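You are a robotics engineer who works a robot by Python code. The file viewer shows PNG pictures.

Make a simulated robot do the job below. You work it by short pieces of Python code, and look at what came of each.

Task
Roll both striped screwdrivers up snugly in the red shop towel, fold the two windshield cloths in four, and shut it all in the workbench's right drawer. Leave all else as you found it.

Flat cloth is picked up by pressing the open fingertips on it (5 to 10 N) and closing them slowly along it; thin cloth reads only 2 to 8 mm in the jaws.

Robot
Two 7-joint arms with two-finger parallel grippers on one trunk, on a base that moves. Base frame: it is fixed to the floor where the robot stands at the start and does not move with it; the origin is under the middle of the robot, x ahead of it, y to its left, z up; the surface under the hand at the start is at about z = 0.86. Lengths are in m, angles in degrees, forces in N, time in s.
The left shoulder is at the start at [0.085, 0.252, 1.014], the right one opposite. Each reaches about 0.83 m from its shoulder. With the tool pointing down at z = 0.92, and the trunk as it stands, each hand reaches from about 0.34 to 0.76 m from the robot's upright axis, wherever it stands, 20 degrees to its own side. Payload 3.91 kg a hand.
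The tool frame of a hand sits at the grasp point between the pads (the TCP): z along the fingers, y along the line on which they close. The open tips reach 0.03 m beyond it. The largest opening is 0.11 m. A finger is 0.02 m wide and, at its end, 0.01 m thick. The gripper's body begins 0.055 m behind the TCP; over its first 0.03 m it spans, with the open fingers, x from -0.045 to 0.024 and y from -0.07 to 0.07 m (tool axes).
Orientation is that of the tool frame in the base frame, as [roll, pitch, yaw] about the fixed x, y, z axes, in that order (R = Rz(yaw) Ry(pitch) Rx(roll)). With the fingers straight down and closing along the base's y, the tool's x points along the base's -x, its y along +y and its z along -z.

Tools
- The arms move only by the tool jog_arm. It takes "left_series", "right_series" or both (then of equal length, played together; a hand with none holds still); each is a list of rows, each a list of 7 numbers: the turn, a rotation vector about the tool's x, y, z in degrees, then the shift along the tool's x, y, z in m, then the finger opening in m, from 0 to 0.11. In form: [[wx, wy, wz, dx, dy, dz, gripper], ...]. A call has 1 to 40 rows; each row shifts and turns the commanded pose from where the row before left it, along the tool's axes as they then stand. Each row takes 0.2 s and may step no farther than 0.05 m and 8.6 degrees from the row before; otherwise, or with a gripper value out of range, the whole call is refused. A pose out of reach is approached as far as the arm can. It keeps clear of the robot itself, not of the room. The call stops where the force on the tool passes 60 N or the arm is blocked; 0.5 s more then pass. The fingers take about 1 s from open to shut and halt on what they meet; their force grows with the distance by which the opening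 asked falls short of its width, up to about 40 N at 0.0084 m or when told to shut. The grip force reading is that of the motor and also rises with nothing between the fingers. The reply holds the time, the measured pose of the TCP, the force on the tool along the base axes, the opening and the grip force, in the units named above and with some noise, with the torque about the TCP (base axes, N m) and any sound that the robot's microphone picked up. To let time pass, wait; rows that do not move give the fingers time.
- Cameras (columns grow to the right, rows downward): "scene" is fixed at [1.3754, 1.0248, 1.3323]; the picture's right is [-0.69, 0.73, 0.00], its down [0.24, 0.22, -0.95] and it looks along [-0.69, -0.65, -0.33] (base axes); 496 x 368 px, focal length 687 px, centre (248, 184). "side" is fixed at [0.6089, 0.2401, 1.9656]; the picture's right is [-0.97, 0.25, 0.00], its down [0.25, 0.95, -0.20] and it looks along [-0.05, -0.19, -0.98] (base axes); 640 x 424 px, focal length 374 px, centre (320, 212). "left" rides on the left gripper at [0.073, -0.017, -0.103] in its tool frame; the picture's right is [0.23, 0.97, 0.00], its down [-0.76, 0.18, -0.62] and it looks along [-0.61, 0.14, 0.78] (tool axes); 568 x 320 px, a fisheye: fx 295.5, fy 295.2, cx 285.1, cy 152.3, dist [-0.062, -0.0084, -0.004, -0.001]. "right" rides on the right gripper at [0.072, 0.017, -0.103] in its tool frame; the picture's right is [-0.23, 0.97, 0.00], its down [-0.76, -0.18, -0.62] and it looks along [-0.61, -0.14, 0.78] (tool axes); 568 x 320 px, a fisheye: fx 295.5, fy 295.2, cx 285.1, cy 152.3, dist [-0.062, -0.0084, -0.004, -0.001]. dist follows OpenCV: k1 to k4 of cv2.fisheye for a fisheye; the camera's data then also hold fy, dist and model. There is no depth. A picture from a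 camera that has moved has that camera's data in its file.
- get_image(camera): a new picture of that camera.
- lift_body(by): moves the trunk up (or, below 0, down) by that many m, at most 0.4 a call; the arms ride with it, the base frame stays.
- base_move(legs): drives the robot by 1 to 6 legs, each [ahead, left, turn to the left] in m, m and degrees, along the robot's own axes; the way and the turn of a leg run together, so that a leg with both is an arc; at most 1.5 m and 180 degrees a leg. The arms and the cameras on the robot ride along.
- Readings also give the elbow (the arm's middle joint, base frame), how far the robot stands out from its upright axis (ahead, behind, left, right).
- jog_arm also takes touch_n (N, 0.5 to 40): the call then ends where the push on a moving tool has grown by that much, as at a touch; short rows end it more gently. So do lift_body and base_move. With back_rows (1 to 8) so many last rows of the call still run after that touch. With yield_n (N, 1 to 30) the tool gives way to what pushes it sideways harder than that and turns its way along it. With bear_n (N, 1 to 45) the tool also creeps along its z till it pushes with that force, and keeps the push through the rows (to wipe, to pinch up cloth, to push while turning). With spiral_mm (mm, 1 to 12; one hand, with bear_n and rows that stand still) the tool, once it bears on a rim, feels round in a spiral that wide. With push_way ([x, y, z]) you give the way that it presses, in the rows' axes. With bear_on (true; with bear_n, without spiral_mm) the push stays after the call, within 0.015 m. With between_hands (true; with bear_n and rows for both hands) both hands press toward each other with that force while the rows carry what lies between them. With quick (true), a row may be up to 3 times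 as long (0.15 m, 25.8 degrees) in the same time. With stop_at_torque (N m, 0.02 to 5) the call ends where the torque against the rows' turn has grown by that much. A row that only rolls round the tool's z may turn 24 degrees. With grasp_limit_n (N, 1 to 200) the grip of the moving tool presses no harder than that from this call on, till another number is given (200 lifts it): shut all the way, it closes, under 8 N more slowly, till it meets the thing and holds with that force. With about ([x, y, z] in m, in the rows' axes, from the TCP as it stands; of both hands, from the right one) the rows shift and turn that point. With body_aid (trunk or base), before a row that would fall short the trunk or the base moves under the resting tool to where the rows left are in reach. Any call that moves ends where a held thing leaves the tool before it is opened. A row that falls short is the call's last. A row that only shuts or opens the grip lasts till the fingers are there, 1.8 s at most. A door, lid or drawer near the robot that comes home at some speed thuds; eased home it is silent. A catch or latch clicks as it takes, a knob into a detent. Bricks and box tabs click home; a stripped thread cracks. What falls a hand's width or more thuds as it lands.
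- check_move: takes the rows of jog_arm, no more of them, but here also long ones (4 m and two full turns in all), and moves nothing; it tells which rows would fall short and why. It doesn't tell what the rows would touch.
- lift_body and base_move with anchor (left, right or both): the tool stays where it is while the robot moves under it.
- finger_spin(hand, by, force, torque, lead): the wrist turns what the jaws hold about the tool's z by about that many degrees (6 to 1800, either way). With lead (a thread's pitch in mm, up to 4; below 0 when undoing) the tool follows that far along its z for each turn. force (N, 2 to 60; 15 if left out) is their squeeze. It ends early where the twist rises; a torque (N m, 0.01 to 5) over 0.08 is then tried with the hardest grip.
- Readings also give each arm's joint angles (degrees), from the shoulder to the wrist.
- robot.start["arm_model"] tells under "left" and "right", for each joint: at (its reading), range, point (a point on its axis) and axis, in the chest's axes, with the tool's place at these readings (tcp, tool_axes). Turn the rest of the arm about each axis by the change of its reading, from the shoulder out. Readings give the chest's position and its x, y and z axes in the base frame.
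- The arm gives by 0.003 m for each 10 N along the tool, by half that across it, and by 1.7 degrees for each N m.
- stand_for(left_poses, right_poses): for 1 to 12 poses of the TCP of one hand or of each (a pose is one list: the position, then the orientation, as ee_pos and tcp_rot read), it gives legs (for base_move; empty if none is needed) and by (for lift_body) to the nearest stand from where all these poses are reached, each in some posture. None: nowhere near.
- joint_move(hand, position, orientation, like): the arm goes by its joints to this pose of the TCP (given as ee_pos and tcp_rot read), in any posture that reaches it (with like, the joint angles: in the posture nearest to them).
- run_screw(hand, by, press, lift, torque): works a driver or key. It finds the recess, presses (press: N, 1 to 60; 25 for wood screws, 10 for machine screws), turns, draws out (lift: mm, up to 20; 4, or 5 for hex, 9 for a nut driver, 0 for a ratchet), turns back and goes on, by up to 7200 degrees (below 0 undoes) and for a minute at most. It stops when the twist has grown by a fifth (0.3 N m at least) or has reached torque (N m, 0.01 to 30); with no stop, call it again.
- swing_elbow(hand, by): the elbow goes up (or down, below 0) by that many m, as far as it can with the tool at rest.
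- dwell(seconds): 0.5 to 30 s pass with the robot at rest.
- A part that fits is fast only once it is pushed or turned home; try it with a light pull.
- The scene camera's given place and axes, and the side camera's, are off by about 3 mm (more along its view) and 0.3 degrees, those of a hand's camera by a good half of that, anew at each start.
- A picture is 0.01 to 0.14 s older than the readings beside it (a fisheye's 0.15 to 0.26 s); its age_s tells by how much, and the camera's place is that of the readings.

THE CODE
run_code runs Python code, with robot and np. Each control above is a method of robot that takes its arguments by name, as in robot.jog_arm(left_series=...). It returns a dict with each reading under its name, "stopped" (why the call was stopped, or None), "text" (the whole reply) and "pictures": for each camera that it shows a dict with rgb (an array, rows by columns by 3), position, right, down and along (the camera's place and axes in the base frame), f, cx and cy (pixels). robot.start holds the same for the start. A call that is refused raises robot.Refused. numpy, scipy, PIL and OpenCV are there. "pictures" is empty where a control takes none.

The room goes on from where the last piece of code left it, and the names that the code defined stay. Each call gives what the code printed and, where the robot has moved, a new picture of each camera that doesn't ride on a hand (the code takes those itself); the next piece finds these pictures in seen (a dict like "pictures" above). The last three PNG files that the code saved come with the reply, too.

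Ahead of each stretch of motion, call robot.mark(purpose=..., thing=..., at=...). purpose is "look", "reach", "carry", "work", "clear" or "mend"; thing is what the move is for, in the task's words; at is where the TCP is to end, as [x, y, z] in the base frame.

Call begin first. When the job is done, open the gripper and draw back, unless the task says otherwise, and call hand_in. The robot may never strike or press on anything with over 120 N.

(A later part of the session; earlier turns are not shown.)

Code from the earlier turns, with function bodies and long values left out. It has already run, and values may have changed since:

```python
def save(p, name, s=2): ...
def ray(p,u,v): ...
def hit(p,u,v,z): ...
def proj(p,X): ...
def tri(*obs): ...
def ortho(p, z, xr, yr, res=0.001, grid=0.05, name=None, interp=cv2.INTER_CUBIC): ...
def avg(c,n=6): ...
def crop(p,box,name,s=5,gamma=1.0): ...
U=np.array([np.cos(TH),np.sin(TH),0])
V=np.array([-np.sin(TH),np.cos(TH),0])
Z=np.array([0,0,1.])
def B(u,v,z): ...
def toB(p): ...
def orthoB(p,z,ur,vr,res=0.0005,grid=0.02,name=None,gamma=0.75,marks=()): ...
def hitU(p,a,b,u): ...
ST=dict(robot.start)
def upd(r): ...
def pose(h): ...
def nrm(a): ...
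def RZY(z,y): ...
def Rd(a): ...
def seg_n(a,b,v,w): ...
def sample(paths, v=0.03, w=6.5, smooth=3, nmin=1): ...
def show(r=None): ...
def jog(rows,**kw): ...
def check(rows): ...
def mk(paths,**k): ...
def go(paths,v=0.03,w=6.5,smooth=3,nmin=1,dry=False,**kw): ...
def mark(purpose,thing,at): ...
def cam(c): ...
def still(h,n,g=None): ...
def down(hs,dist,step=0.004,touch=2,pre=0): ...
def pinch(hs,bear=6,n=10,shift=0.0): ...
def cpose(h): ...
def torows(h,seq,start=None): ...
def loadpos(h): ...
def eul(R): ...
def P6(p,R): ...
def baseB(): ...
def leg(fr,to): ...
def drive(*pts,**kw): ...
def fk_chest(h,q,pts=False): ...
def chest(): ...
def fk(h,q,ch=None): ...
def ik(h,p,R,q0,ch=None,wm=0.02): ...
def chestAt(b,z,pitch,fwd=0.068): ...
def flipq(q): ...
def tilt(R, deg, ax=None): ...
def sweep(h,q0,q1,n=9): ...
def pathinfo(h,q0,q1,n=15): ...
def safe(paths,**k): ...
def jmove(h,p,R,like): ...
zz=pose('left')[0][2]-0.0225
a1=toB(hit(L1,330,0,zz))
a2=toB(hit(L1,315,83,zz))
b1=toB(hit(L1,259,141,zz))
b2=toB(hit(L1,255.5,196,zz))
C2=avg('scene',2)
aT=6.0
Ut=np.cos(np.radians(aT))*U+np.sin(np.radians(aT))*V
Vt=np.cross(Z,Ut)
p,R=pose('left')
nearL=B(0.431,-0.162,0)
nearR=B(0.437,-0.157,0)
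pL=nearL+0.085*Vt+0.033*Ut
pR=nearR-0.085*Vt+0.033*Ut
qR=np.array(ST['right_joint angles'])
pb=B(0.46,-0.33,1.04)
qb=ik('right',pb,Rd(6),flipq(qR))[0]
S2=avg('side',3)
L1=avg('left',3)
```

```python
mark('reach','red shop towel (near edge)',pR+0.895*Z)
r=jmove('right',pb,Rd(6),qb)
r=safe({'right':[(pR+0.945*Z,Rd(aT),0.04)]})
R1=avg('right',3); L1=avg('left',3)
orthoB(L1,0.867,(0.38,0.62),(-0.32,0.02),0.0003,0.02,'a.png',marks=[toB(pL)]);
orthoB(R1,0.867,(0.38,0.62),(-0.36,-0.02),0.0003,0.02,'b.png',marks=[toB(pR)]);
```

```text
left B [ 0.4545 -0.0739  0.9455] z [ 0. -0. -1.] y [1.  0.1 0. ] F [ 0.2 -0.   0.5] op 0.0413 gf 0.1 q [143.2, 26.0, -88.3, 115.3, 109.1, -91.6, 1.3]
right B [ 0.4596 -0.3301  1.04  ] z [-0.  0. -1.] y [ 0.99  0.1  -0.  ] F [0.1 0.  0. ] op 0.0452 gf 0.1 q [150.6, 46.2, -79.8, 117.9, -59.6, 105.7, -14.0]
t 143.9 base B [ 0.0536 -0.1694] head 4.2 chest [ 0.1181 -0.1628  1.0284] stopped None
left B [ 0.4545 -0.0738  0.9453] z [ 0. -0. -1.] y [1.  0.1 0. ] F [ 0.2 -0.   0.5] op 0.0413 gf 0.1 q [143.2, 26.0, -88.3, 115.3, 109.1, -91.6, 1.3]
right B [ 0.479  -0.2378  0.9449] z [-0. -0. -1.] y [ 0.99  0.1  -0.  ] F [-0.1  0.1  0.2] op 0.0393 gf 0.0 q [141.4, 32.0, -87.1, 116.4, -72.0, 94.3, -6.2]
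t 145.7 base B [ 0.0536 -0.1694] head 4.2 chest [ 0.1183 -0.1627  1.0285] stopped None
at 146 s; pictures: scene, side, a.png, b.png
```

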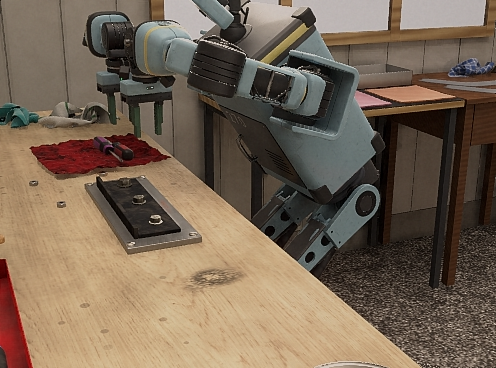

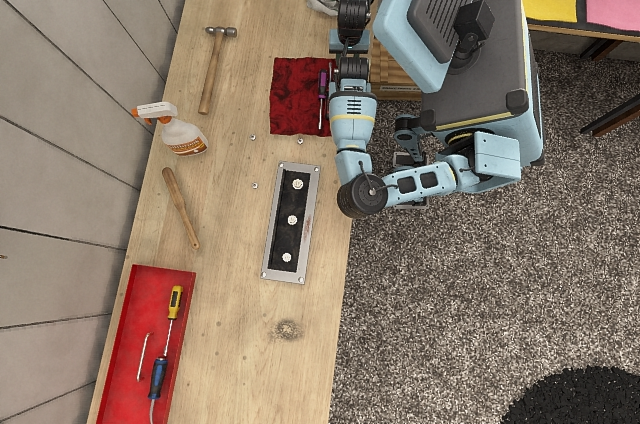

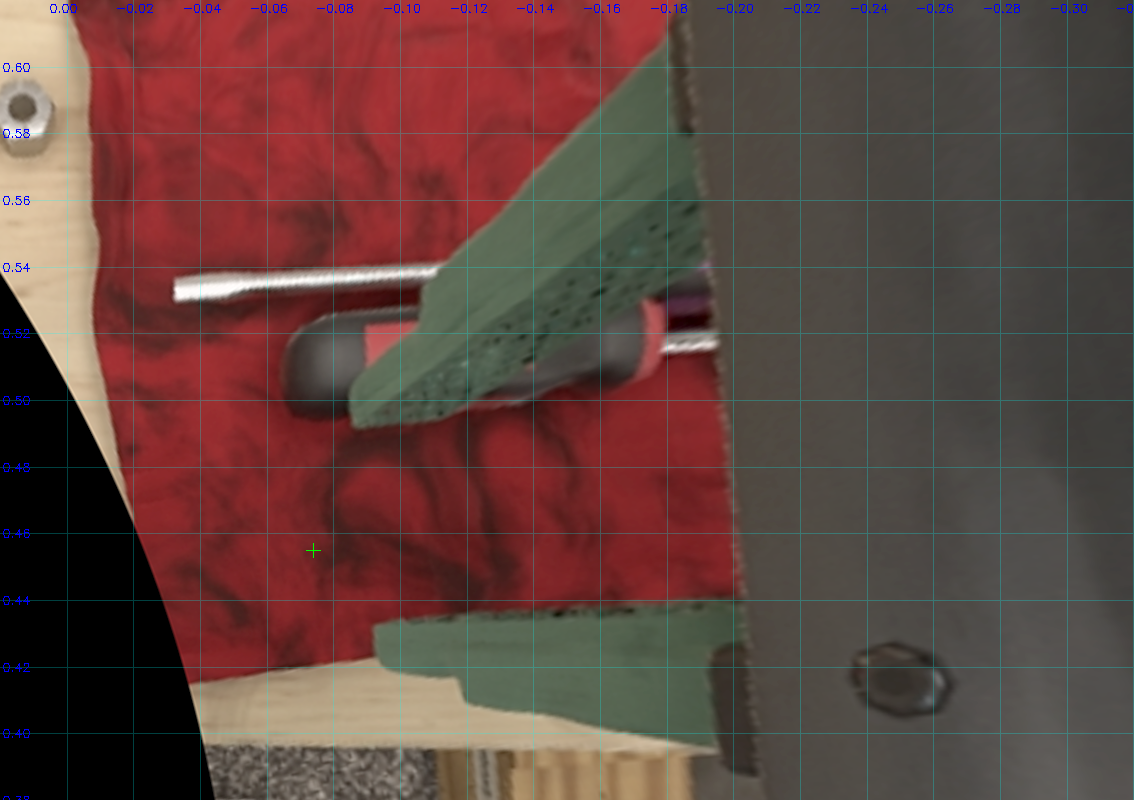

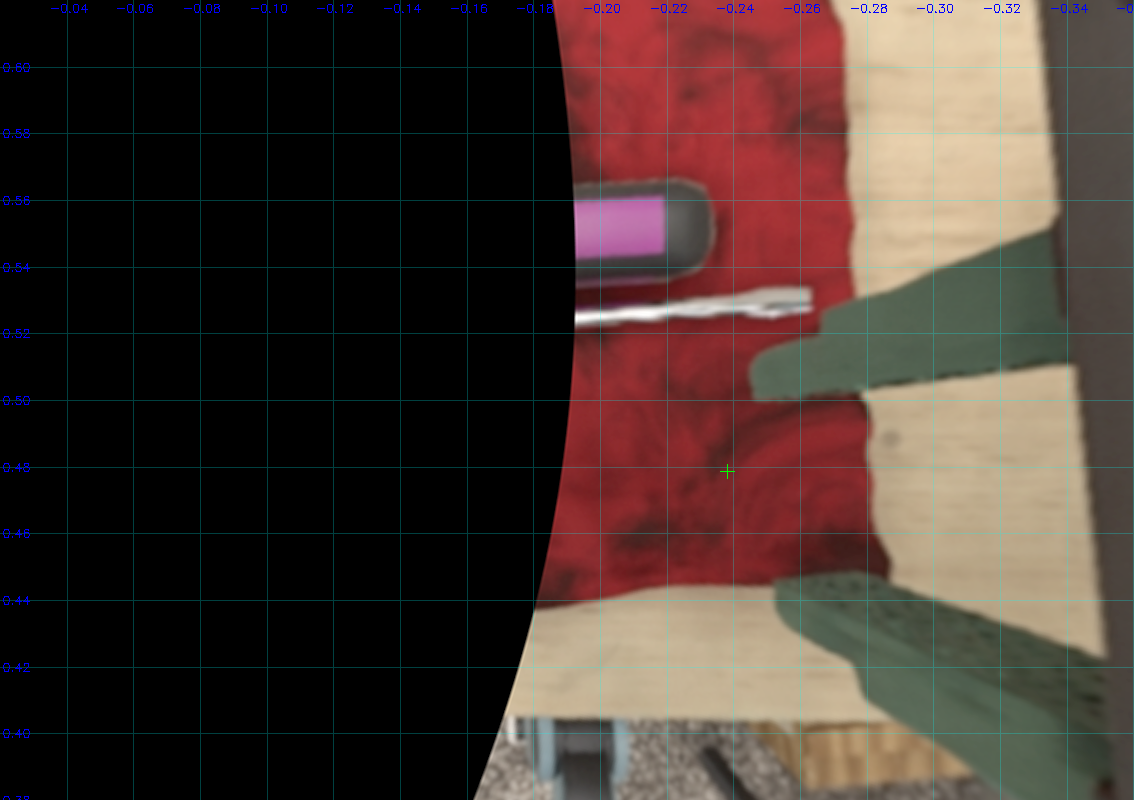

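```python
eL=B(0.4205,-0.077,0); eR=B(0.444,-0.241,0)
pL=eL+0.023*Ut; pR=eR+0.023*Ut
r=safe({'left':[(pL+0.92*Z,Rd(aT),0.034),(pL+0.899*Z,Rd(aT),0.034)],'right':[(pR+0.92*Z,Rd(aT),0.034),(pR+0.899*Z,Rd(aT),0.034)]},v=0.015)
r=jog({'left':still('left',6),'right':still('right',6)},bear_n=8); show(r); print(loadpos('left'),loadpos('right'))
R1=avg('right',2); L1=avg('left',2); save(L1,'a.png',2); save(R1,'b.png',2)
```

```text
left B [ 0.4435 -0.0753  0.8986] z [-0. -0. -1.] y [ 0.99  0.11 -0.  ] F [ 0.2 -0.1  0.6] op 0.0353 gf 0.0 q [139.9, 26.2, -92.3, 119.7, 104.1, -87.1, 4.8]
right B [ 0.4671 -0.2396  0.8989] z [ 0.  0. -1.] y [0.99 0.11 0.  ] F [0.  0.2 0.1] op 0.0333 gf 0.0 q [137.0, 33.1, -89.7, 121.6, -77.8, 90.5, -3.5]
t 147.3 base B [ 0.0536 -0.1694] head 4.2 chest [ 0.1184 -0.1629  1.0283] stopped None
left B [ 0.4434 -0.075   0.8908] z [-0. -0. -1.] y [ 0.99  0.11 -0.  ] F [1.  0.2 7.9] op 0.0337 gf 0.0 q [138.9, 26.3, -92.8, 120.1, 102.8, -86.6, 5.0]
right B [ 0.4668 -0.2393  0.8934] z [ 0.  0. -1.] y [0.99 0.11 0.  ] F [ 0.7 -0.8  7.7] op 0.0333 gf 0.1 q [136.3, 33.0, -90.0, 121.7, -78.6, 90.2, -3.4]
t 149.2 base B [ 0.0536 -0.1694] head 4.2 chest [ 0.1178 -0.1628  1.0284] stopped None
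{'F': array([ 0.07,  1.  , -7.9 ]), 'y': np.float64(-0.0202), 'x': np.float64(0.0108)} {'F': array([-0.87,  0.57, -7.7 ]), 'y': np.float64(-0.0131), 'x': np.float64(-0.001)}
at 149 s; pictures: scene, side, a.png, b.png
```

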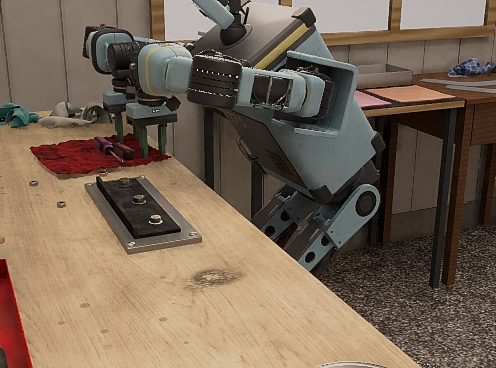

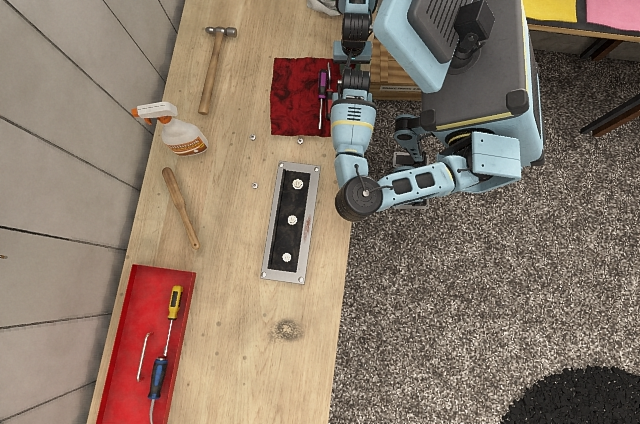

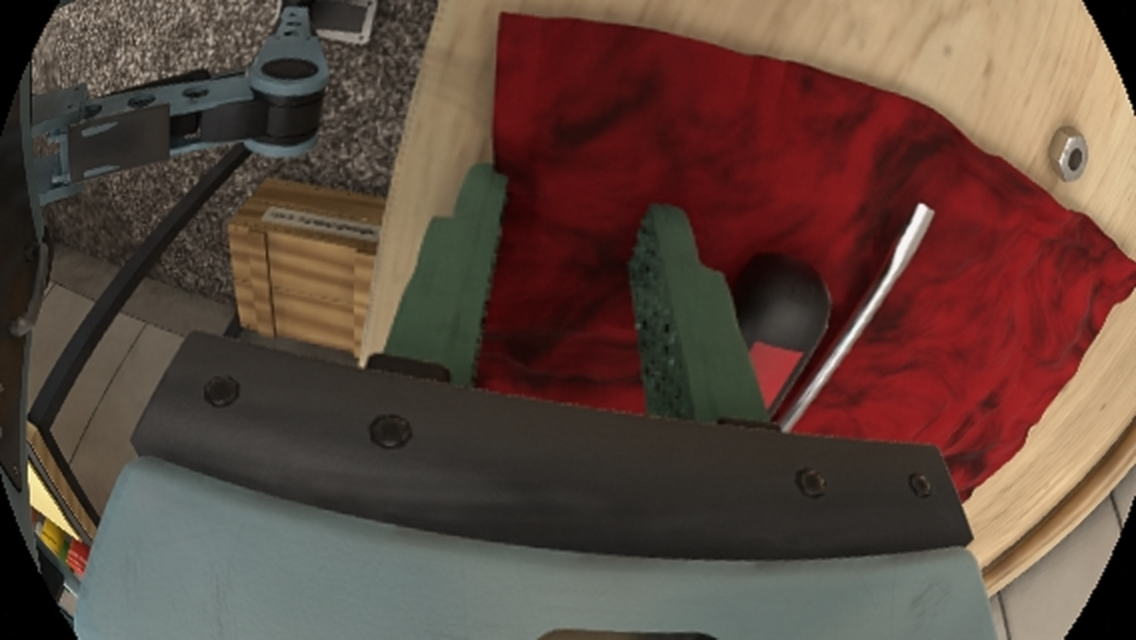

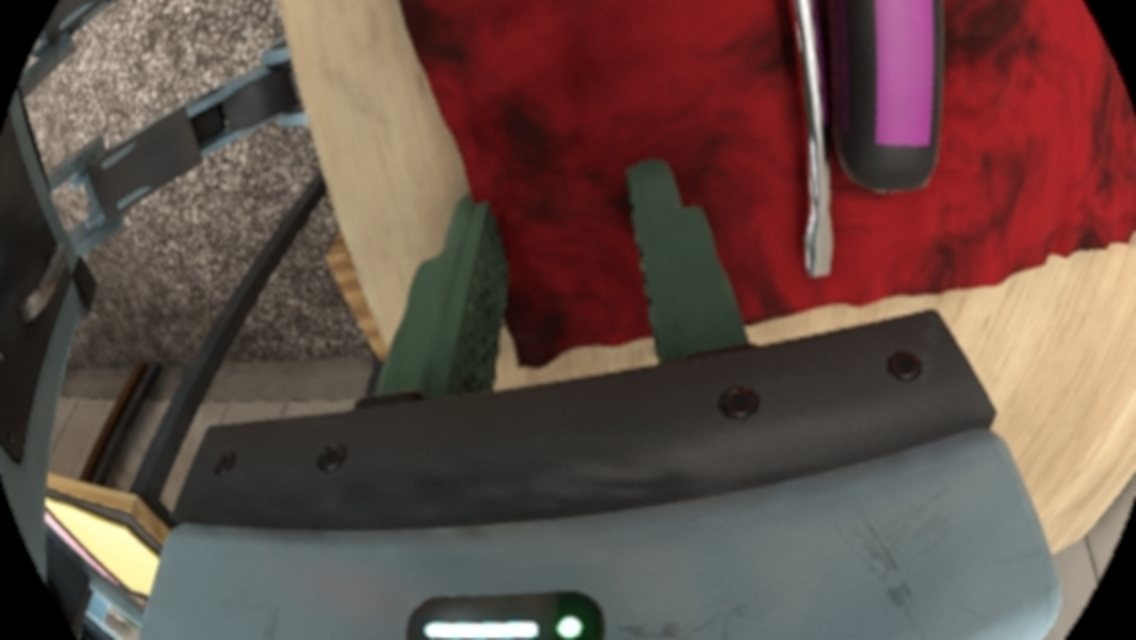

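```python
mark('work','red shop towel (pinch near edge)',pose('left')[0]+0.016*Ut)
r=pinch(['left','right'],8,9,shift=0.015)
R1=avg('right',2); L1=avg('left',2); crop(L1,(0,0,568,260),'a.png',2.3,0.7); crop(R1,(0,0,568,260),'b.png',2.3,0.7)
C2=avg('scene',3); crop(C2,(0,100,190,190),'c.png',8,0.7)
```

```text
left B [ 0.4574 -0.074   0.8908] z [-0. -0. -1.] y [ 0.99  0.11 -0.  ] F [-1.3 -0.2  8.5] op 0.0059 gf 25.5 q [138.4, 26.1, -92.8, 117.3, 102.5, -87.2, 2.4]
right B [ 0.4805 -0.2376  0.8937] z [ 0.01  0.   -1.  ] y [0.99 0.11 0.01] F [-1.7  0.1  6.3] op 0.0023 gf 10.3 q [135.9, 32.6, -90.0, 119.0, -79.2, 90.5, -5.8]
t 151.9 base B [ 0.0536 -0.1694] head 4.2 chest [ 0.1174 -0.163   1.0284] stopped None
at 152 s; pictures: scene, side, a.png, b.png, c.png
```

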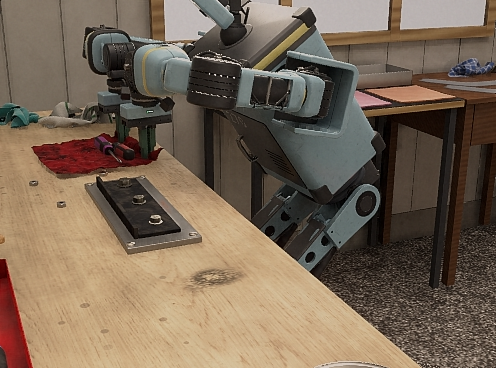

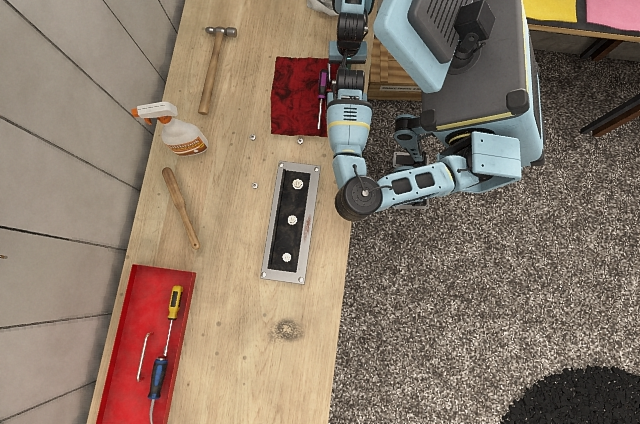

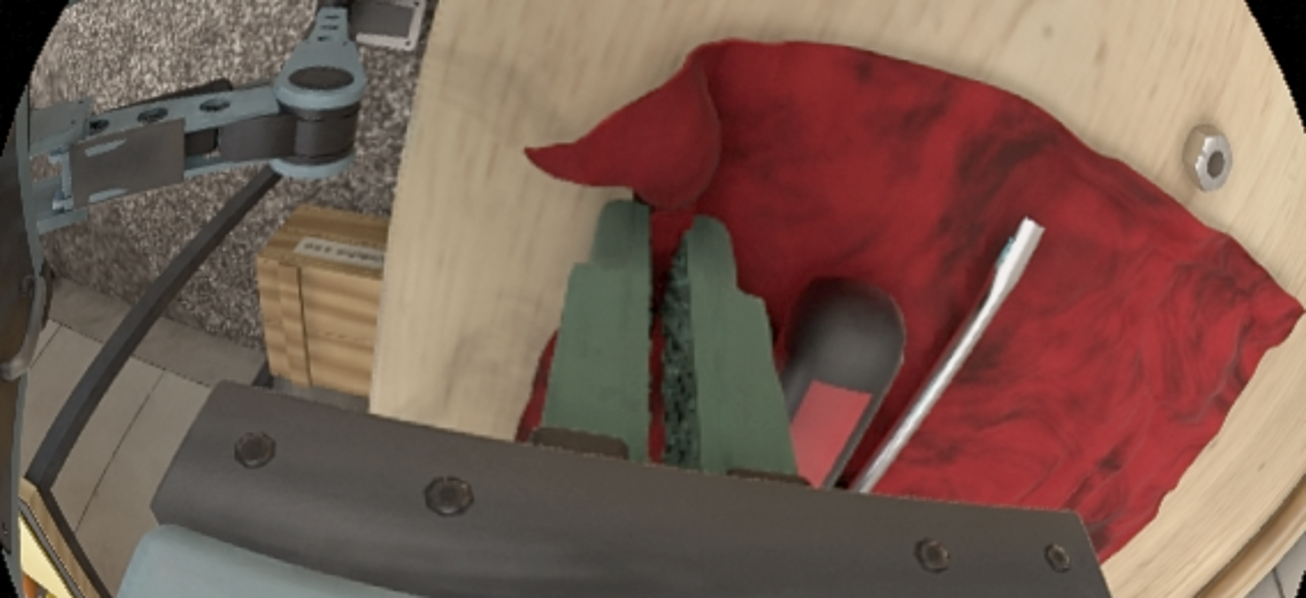

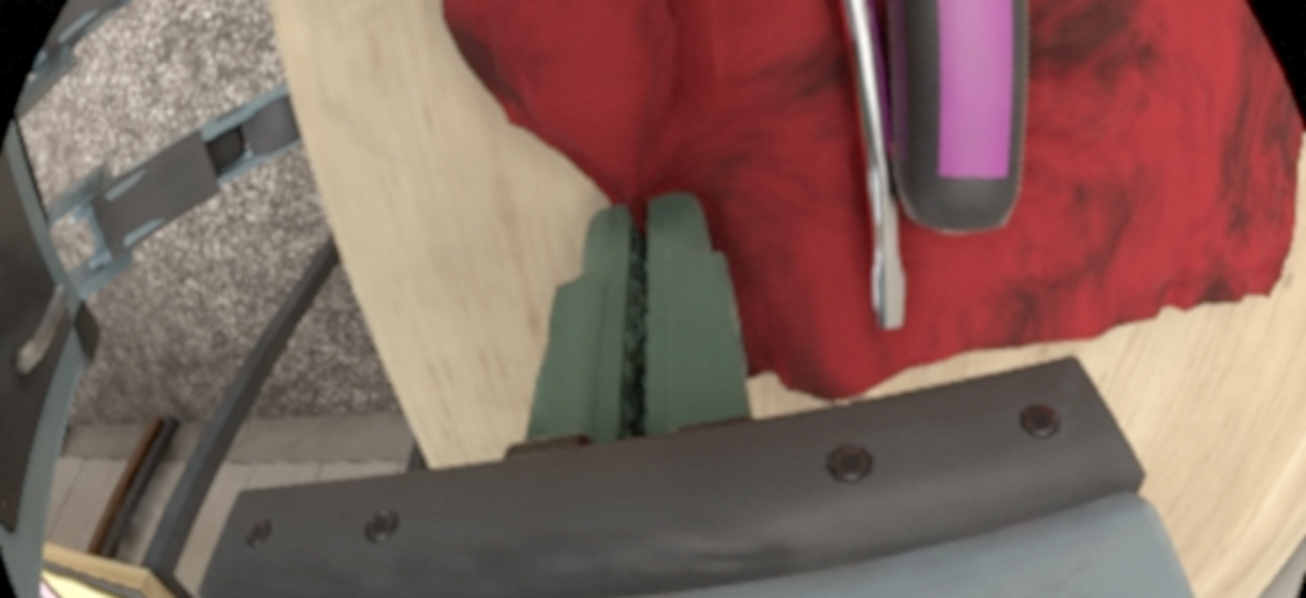

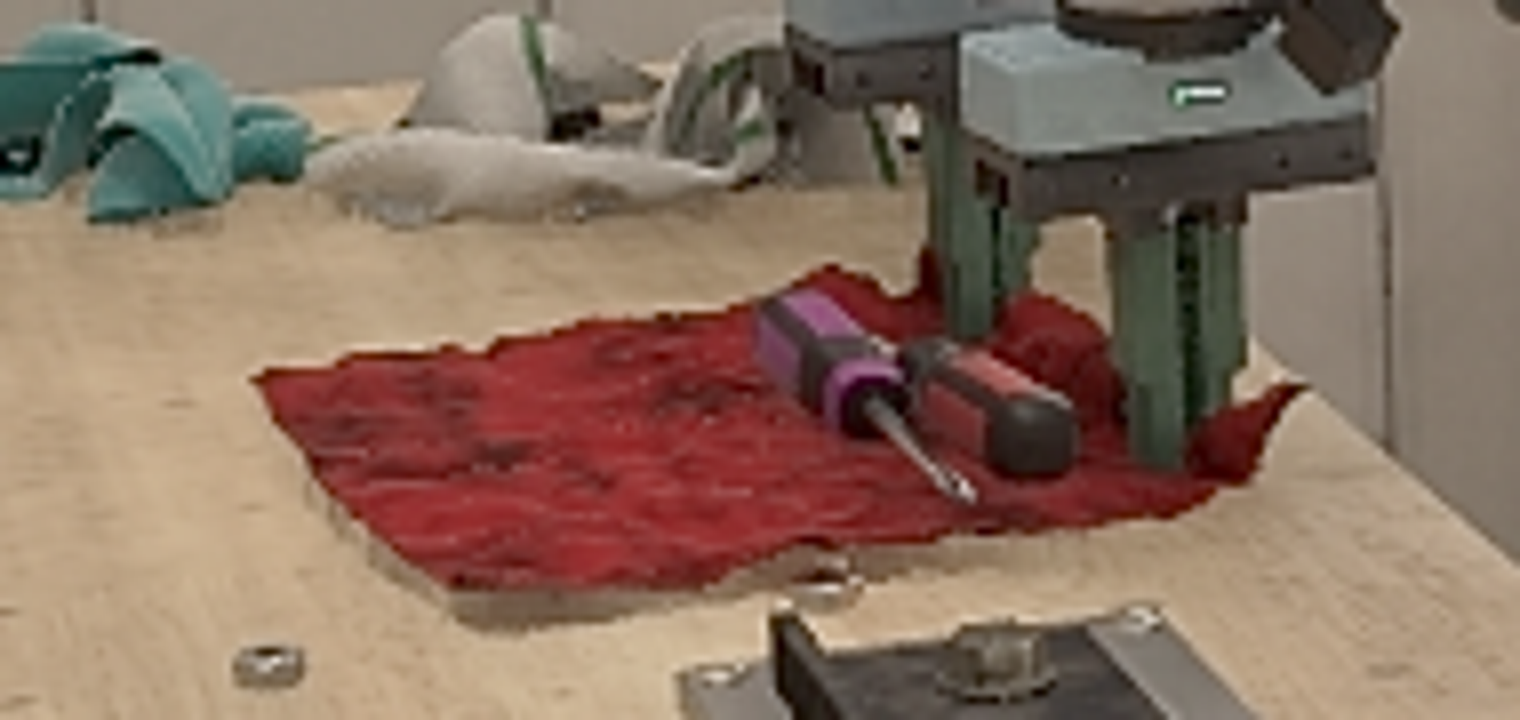

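```python
def tipof(h): p,R=pose(h); return p+0.03*R.apply([0,0,1])
def wp(tip,R,g): return (tip-0.03*R.apply([0,0,1]),R,g)
T0={h:tipof(h) for h in('left','right')}
ZC={'left':0.8608,'right':0.8637}   # tip height on one layer of towel, per hand
def arc(h,pts,g=0.0,ax=None):
    return [wp(T0[h]+a*Ut+z*Z,tilt(Rd(aT),t,Vt),g) for a,z,t in pts]
pts=[(0.002,0.008,0),(0.010,0.026,4),(0.030,0.042,12),(0.048,0.041,17),(0.059,0.036,20)]
mark('work','red shop towel (near edge over the screwdrivers)',arc('left',pts)[-1][0])
r=jog({'left':still('left',2,0.0),'right':still('right',2,0.0)}); print(ST['left_opening'],ST['left_grasp_force'],ST['right_opening'],ST['right_grasp_force'])
r=safe({h:arc(h,pts) for h in T0},v=0.009,w=3)
R1=avg('right',2); L1=avg('left',2); crop(L1,(0,0,568,260),'a.png',2.3,0.7); crop(R1,(0,0,568,260),'b.png',2.3,0.7)
C2=avg('scene',3); crop(C2,(0,100,190,190),'c.png',8,0.7)
```

```text
0.0059 24.9 0.0023 10.9
left B [ 0.527  -0.0661  0.9238] z [-0.34 -0.03 -0.94] y [ 0.94  0.1  -0.34] F [ 0.  -0.3  0.5] op 0.0023 gf 39.8 q [135.4, 20.3, -90.4, 87.3, 118.5, -100.6, -18.3]
right B [ 0.5508 -0.2305  0.9261] z [-0.34 -0.04 -0.94] y [ 0.93  0.09 -0.35] F [-0.3  0.5  0.1] op 0.0023 gf 10.2 q [136.7, 23.3, -92.5, 86.4, -61.1, 102.6, -25.9]
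t 155.5 base B [ 0.0536 -0.1694] head 4.2 chest [ 0.1181 -0.163   1.0294] stopped None
at 155 s; pictures: scene, side, a.png, b.png, c.png
```

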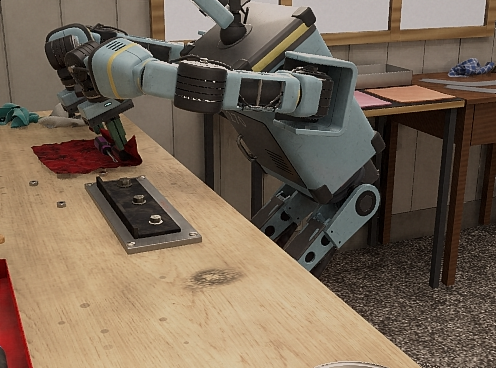

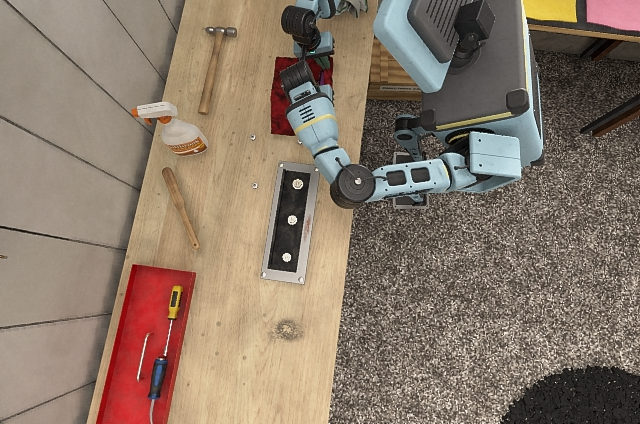

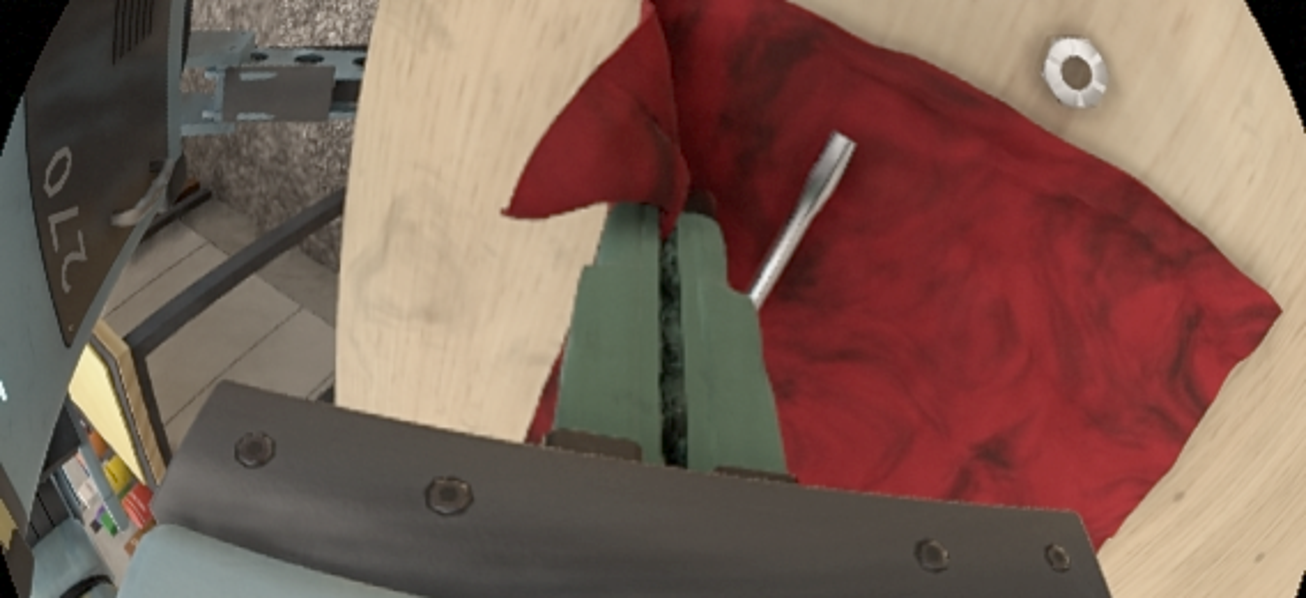

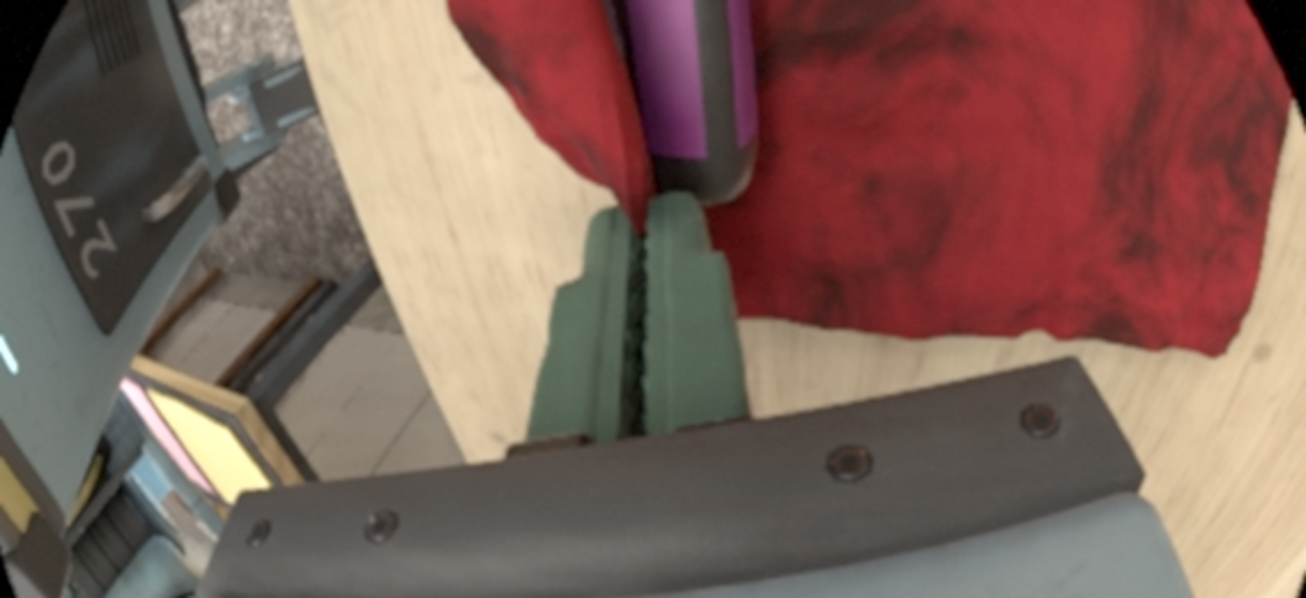

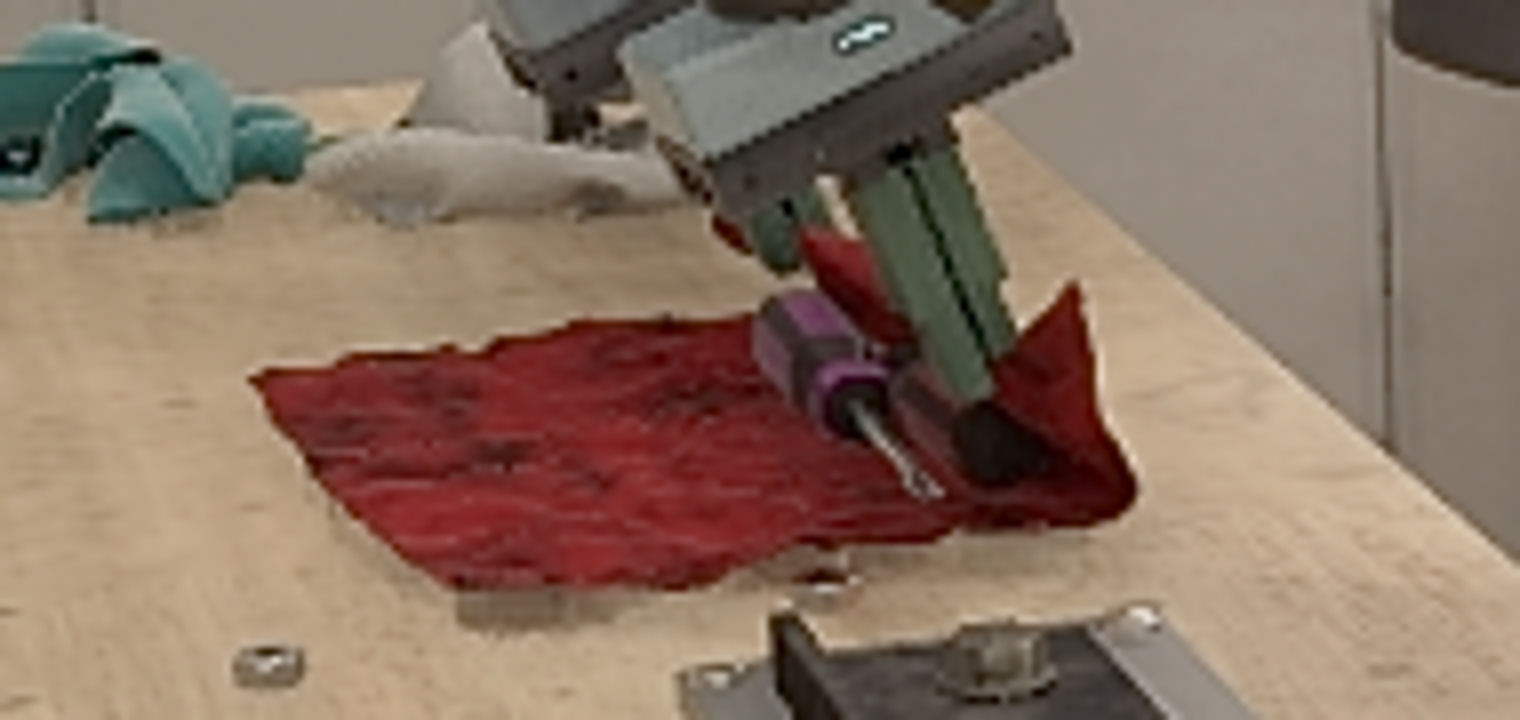

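```python
pts=[(0.071,0.036,28)]
r=safe({h:arc(h,pts) for h in T0},v=0.006,w=3,smooth=2)
def rel(h):
    out=[]
    for a,z,t,g in[(0.072,0.036,22,0.014),(0.074,0.034,10,0.036),(0.078,0.032,0,0.062)]:
        R=tilt(Rd(aT),t,Vt); y=R.apply([0,1,0])
        rear=T0[h]+a*Ut+z*Z          # inner corner of the rear fingertip
        out.append(wp(rear+y*g/2+ (g*np.sin(np.radians(t))*0.8)*Z,R,g))
    return out
r=safe({h:rel(h) for h in T0},v=0.008,w=4,smooth=2)
R1=avg('right',2); L1=avg('left',2); crop(L1,(0,0,568,260),'a.png',2.3,0.7); crop(R1,(0,0,568,260),'b.png',2.3,0.7)
C2=avg('scene',3); crop(C2,(0,100,190,190),'c.png',8,0.7)
```

```text
left B [ 0.5422 -0.0655  0.924 ] z [-0.47 -0.05 -0.88] y [ 0.88  0.09 -0.47] F [ 0.2 -0.1  0.3] op 0.0023 gf 39.9 q [133.6, 16.7, -90.7, 76.2, 123.6, -106.5, -23.8]
right B [ 0.5654 -0.228   0.9268] z [-0.47 -0.04 -0.88] y [ 0.88  0.1  -0.47] F [-0.1  0.3  0. ] op 0.0023 gf 10.2 q [137.3, 19.3, -96.3, 75.7, -54.6, 106.5, -32.7]
t 156.8 base B [ 0.0536 -0.1694] head 4.2 chest [ 0.1184 -0.163   1.0286] stopped None
left B [ 0.5648 -0.0619  0.9226] z [ 0.  0. -1.] y [0.99 0.1  0.  ] F [0.4 0.1 0.5] op 0.0617 gf 0.1 q [139.3, 22.0, -92.8, 93.4, 103.5, -91.8, -17.1]
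right B [ 0.5894 -0.2266  0.9259] z [-0.   -0.01 -1.  ] y [ 1.   0.1 -0. ] F [ 0.1  0.1 -0.2] op 0.062 gf 0.1 q [143.0, 25.1, -97.9, 92.6, -73.7, 89.9, -25.1]
t 159.1 base B [ 0.0536 -0.1694] head 4.2 chest [ 0.1183 -0.1628  1.0285] stopped None
at 159 s; pictures: scene, side, a.png, b.png, c.png
```

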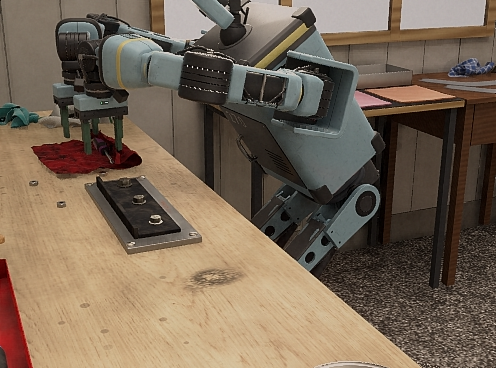

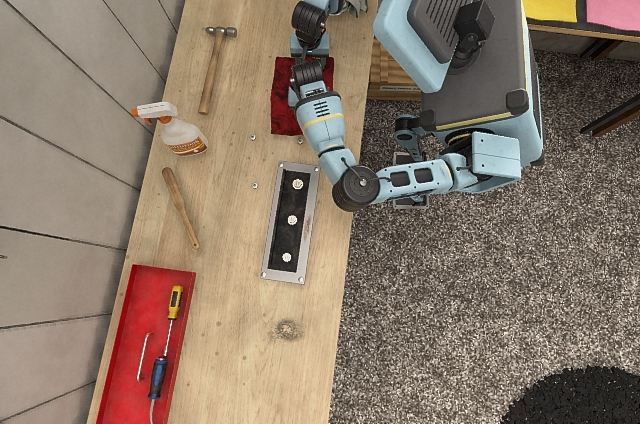

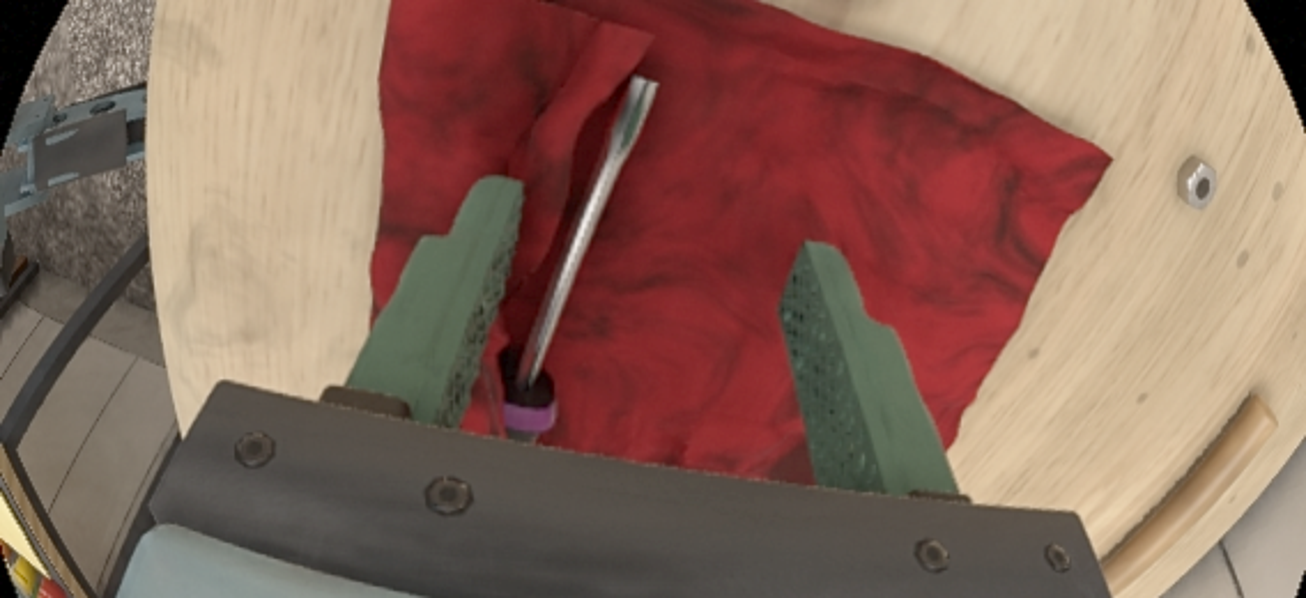

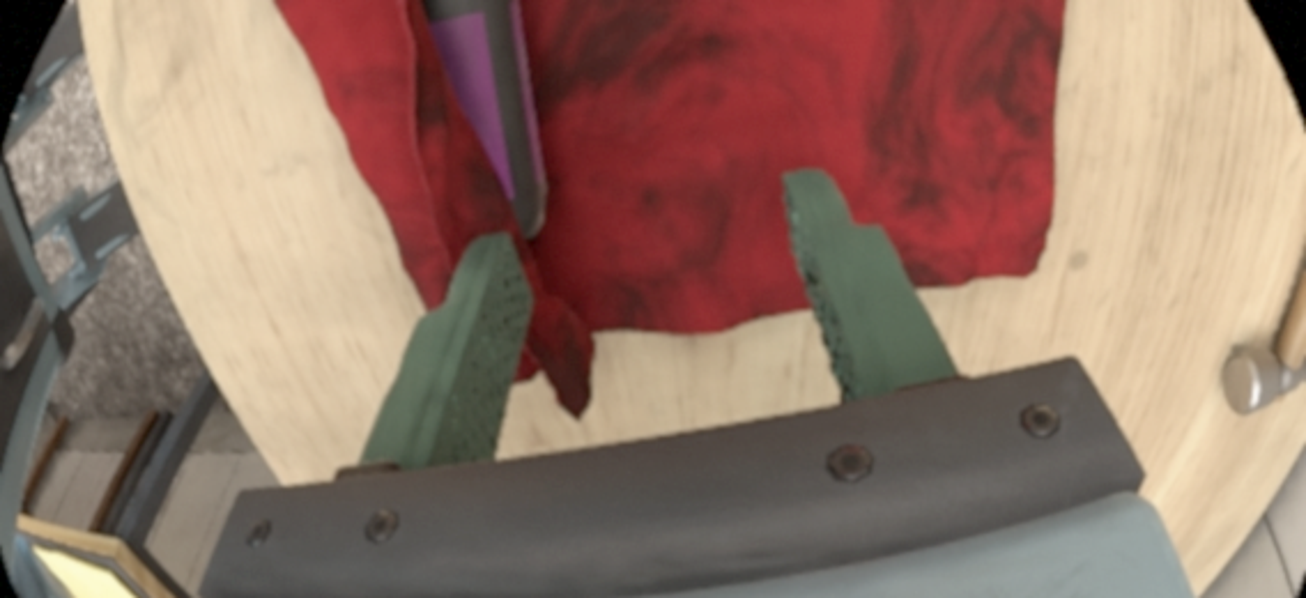

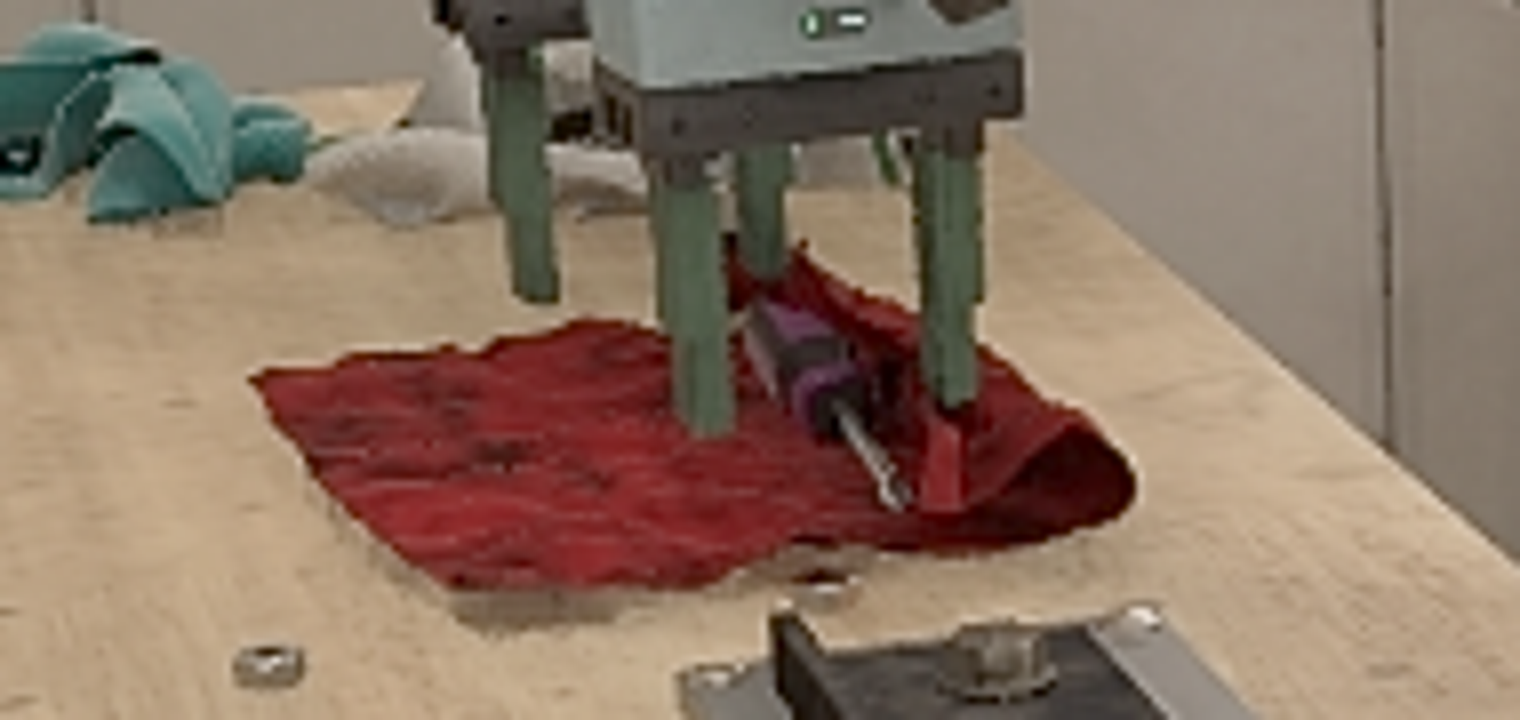

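```python
R1=avg('right',5); L1=avg('left',5)
orthoB(L1,0.878,(0.46,0.64),(-0.20,0.02),0.0002,0.02,'a.png',gamma=0.6);
orthoB(R1,0.885,(0.48,0.66),(-0.34,-0.12),0.0002,0.02,'b.png',gamma=0.6);
C2=avg('scene',8); crop(C2,(80,125,155,180),'c.png',16,0.55)
```

```text
at 159 s; pictures: a.png, b.png, c.png
```

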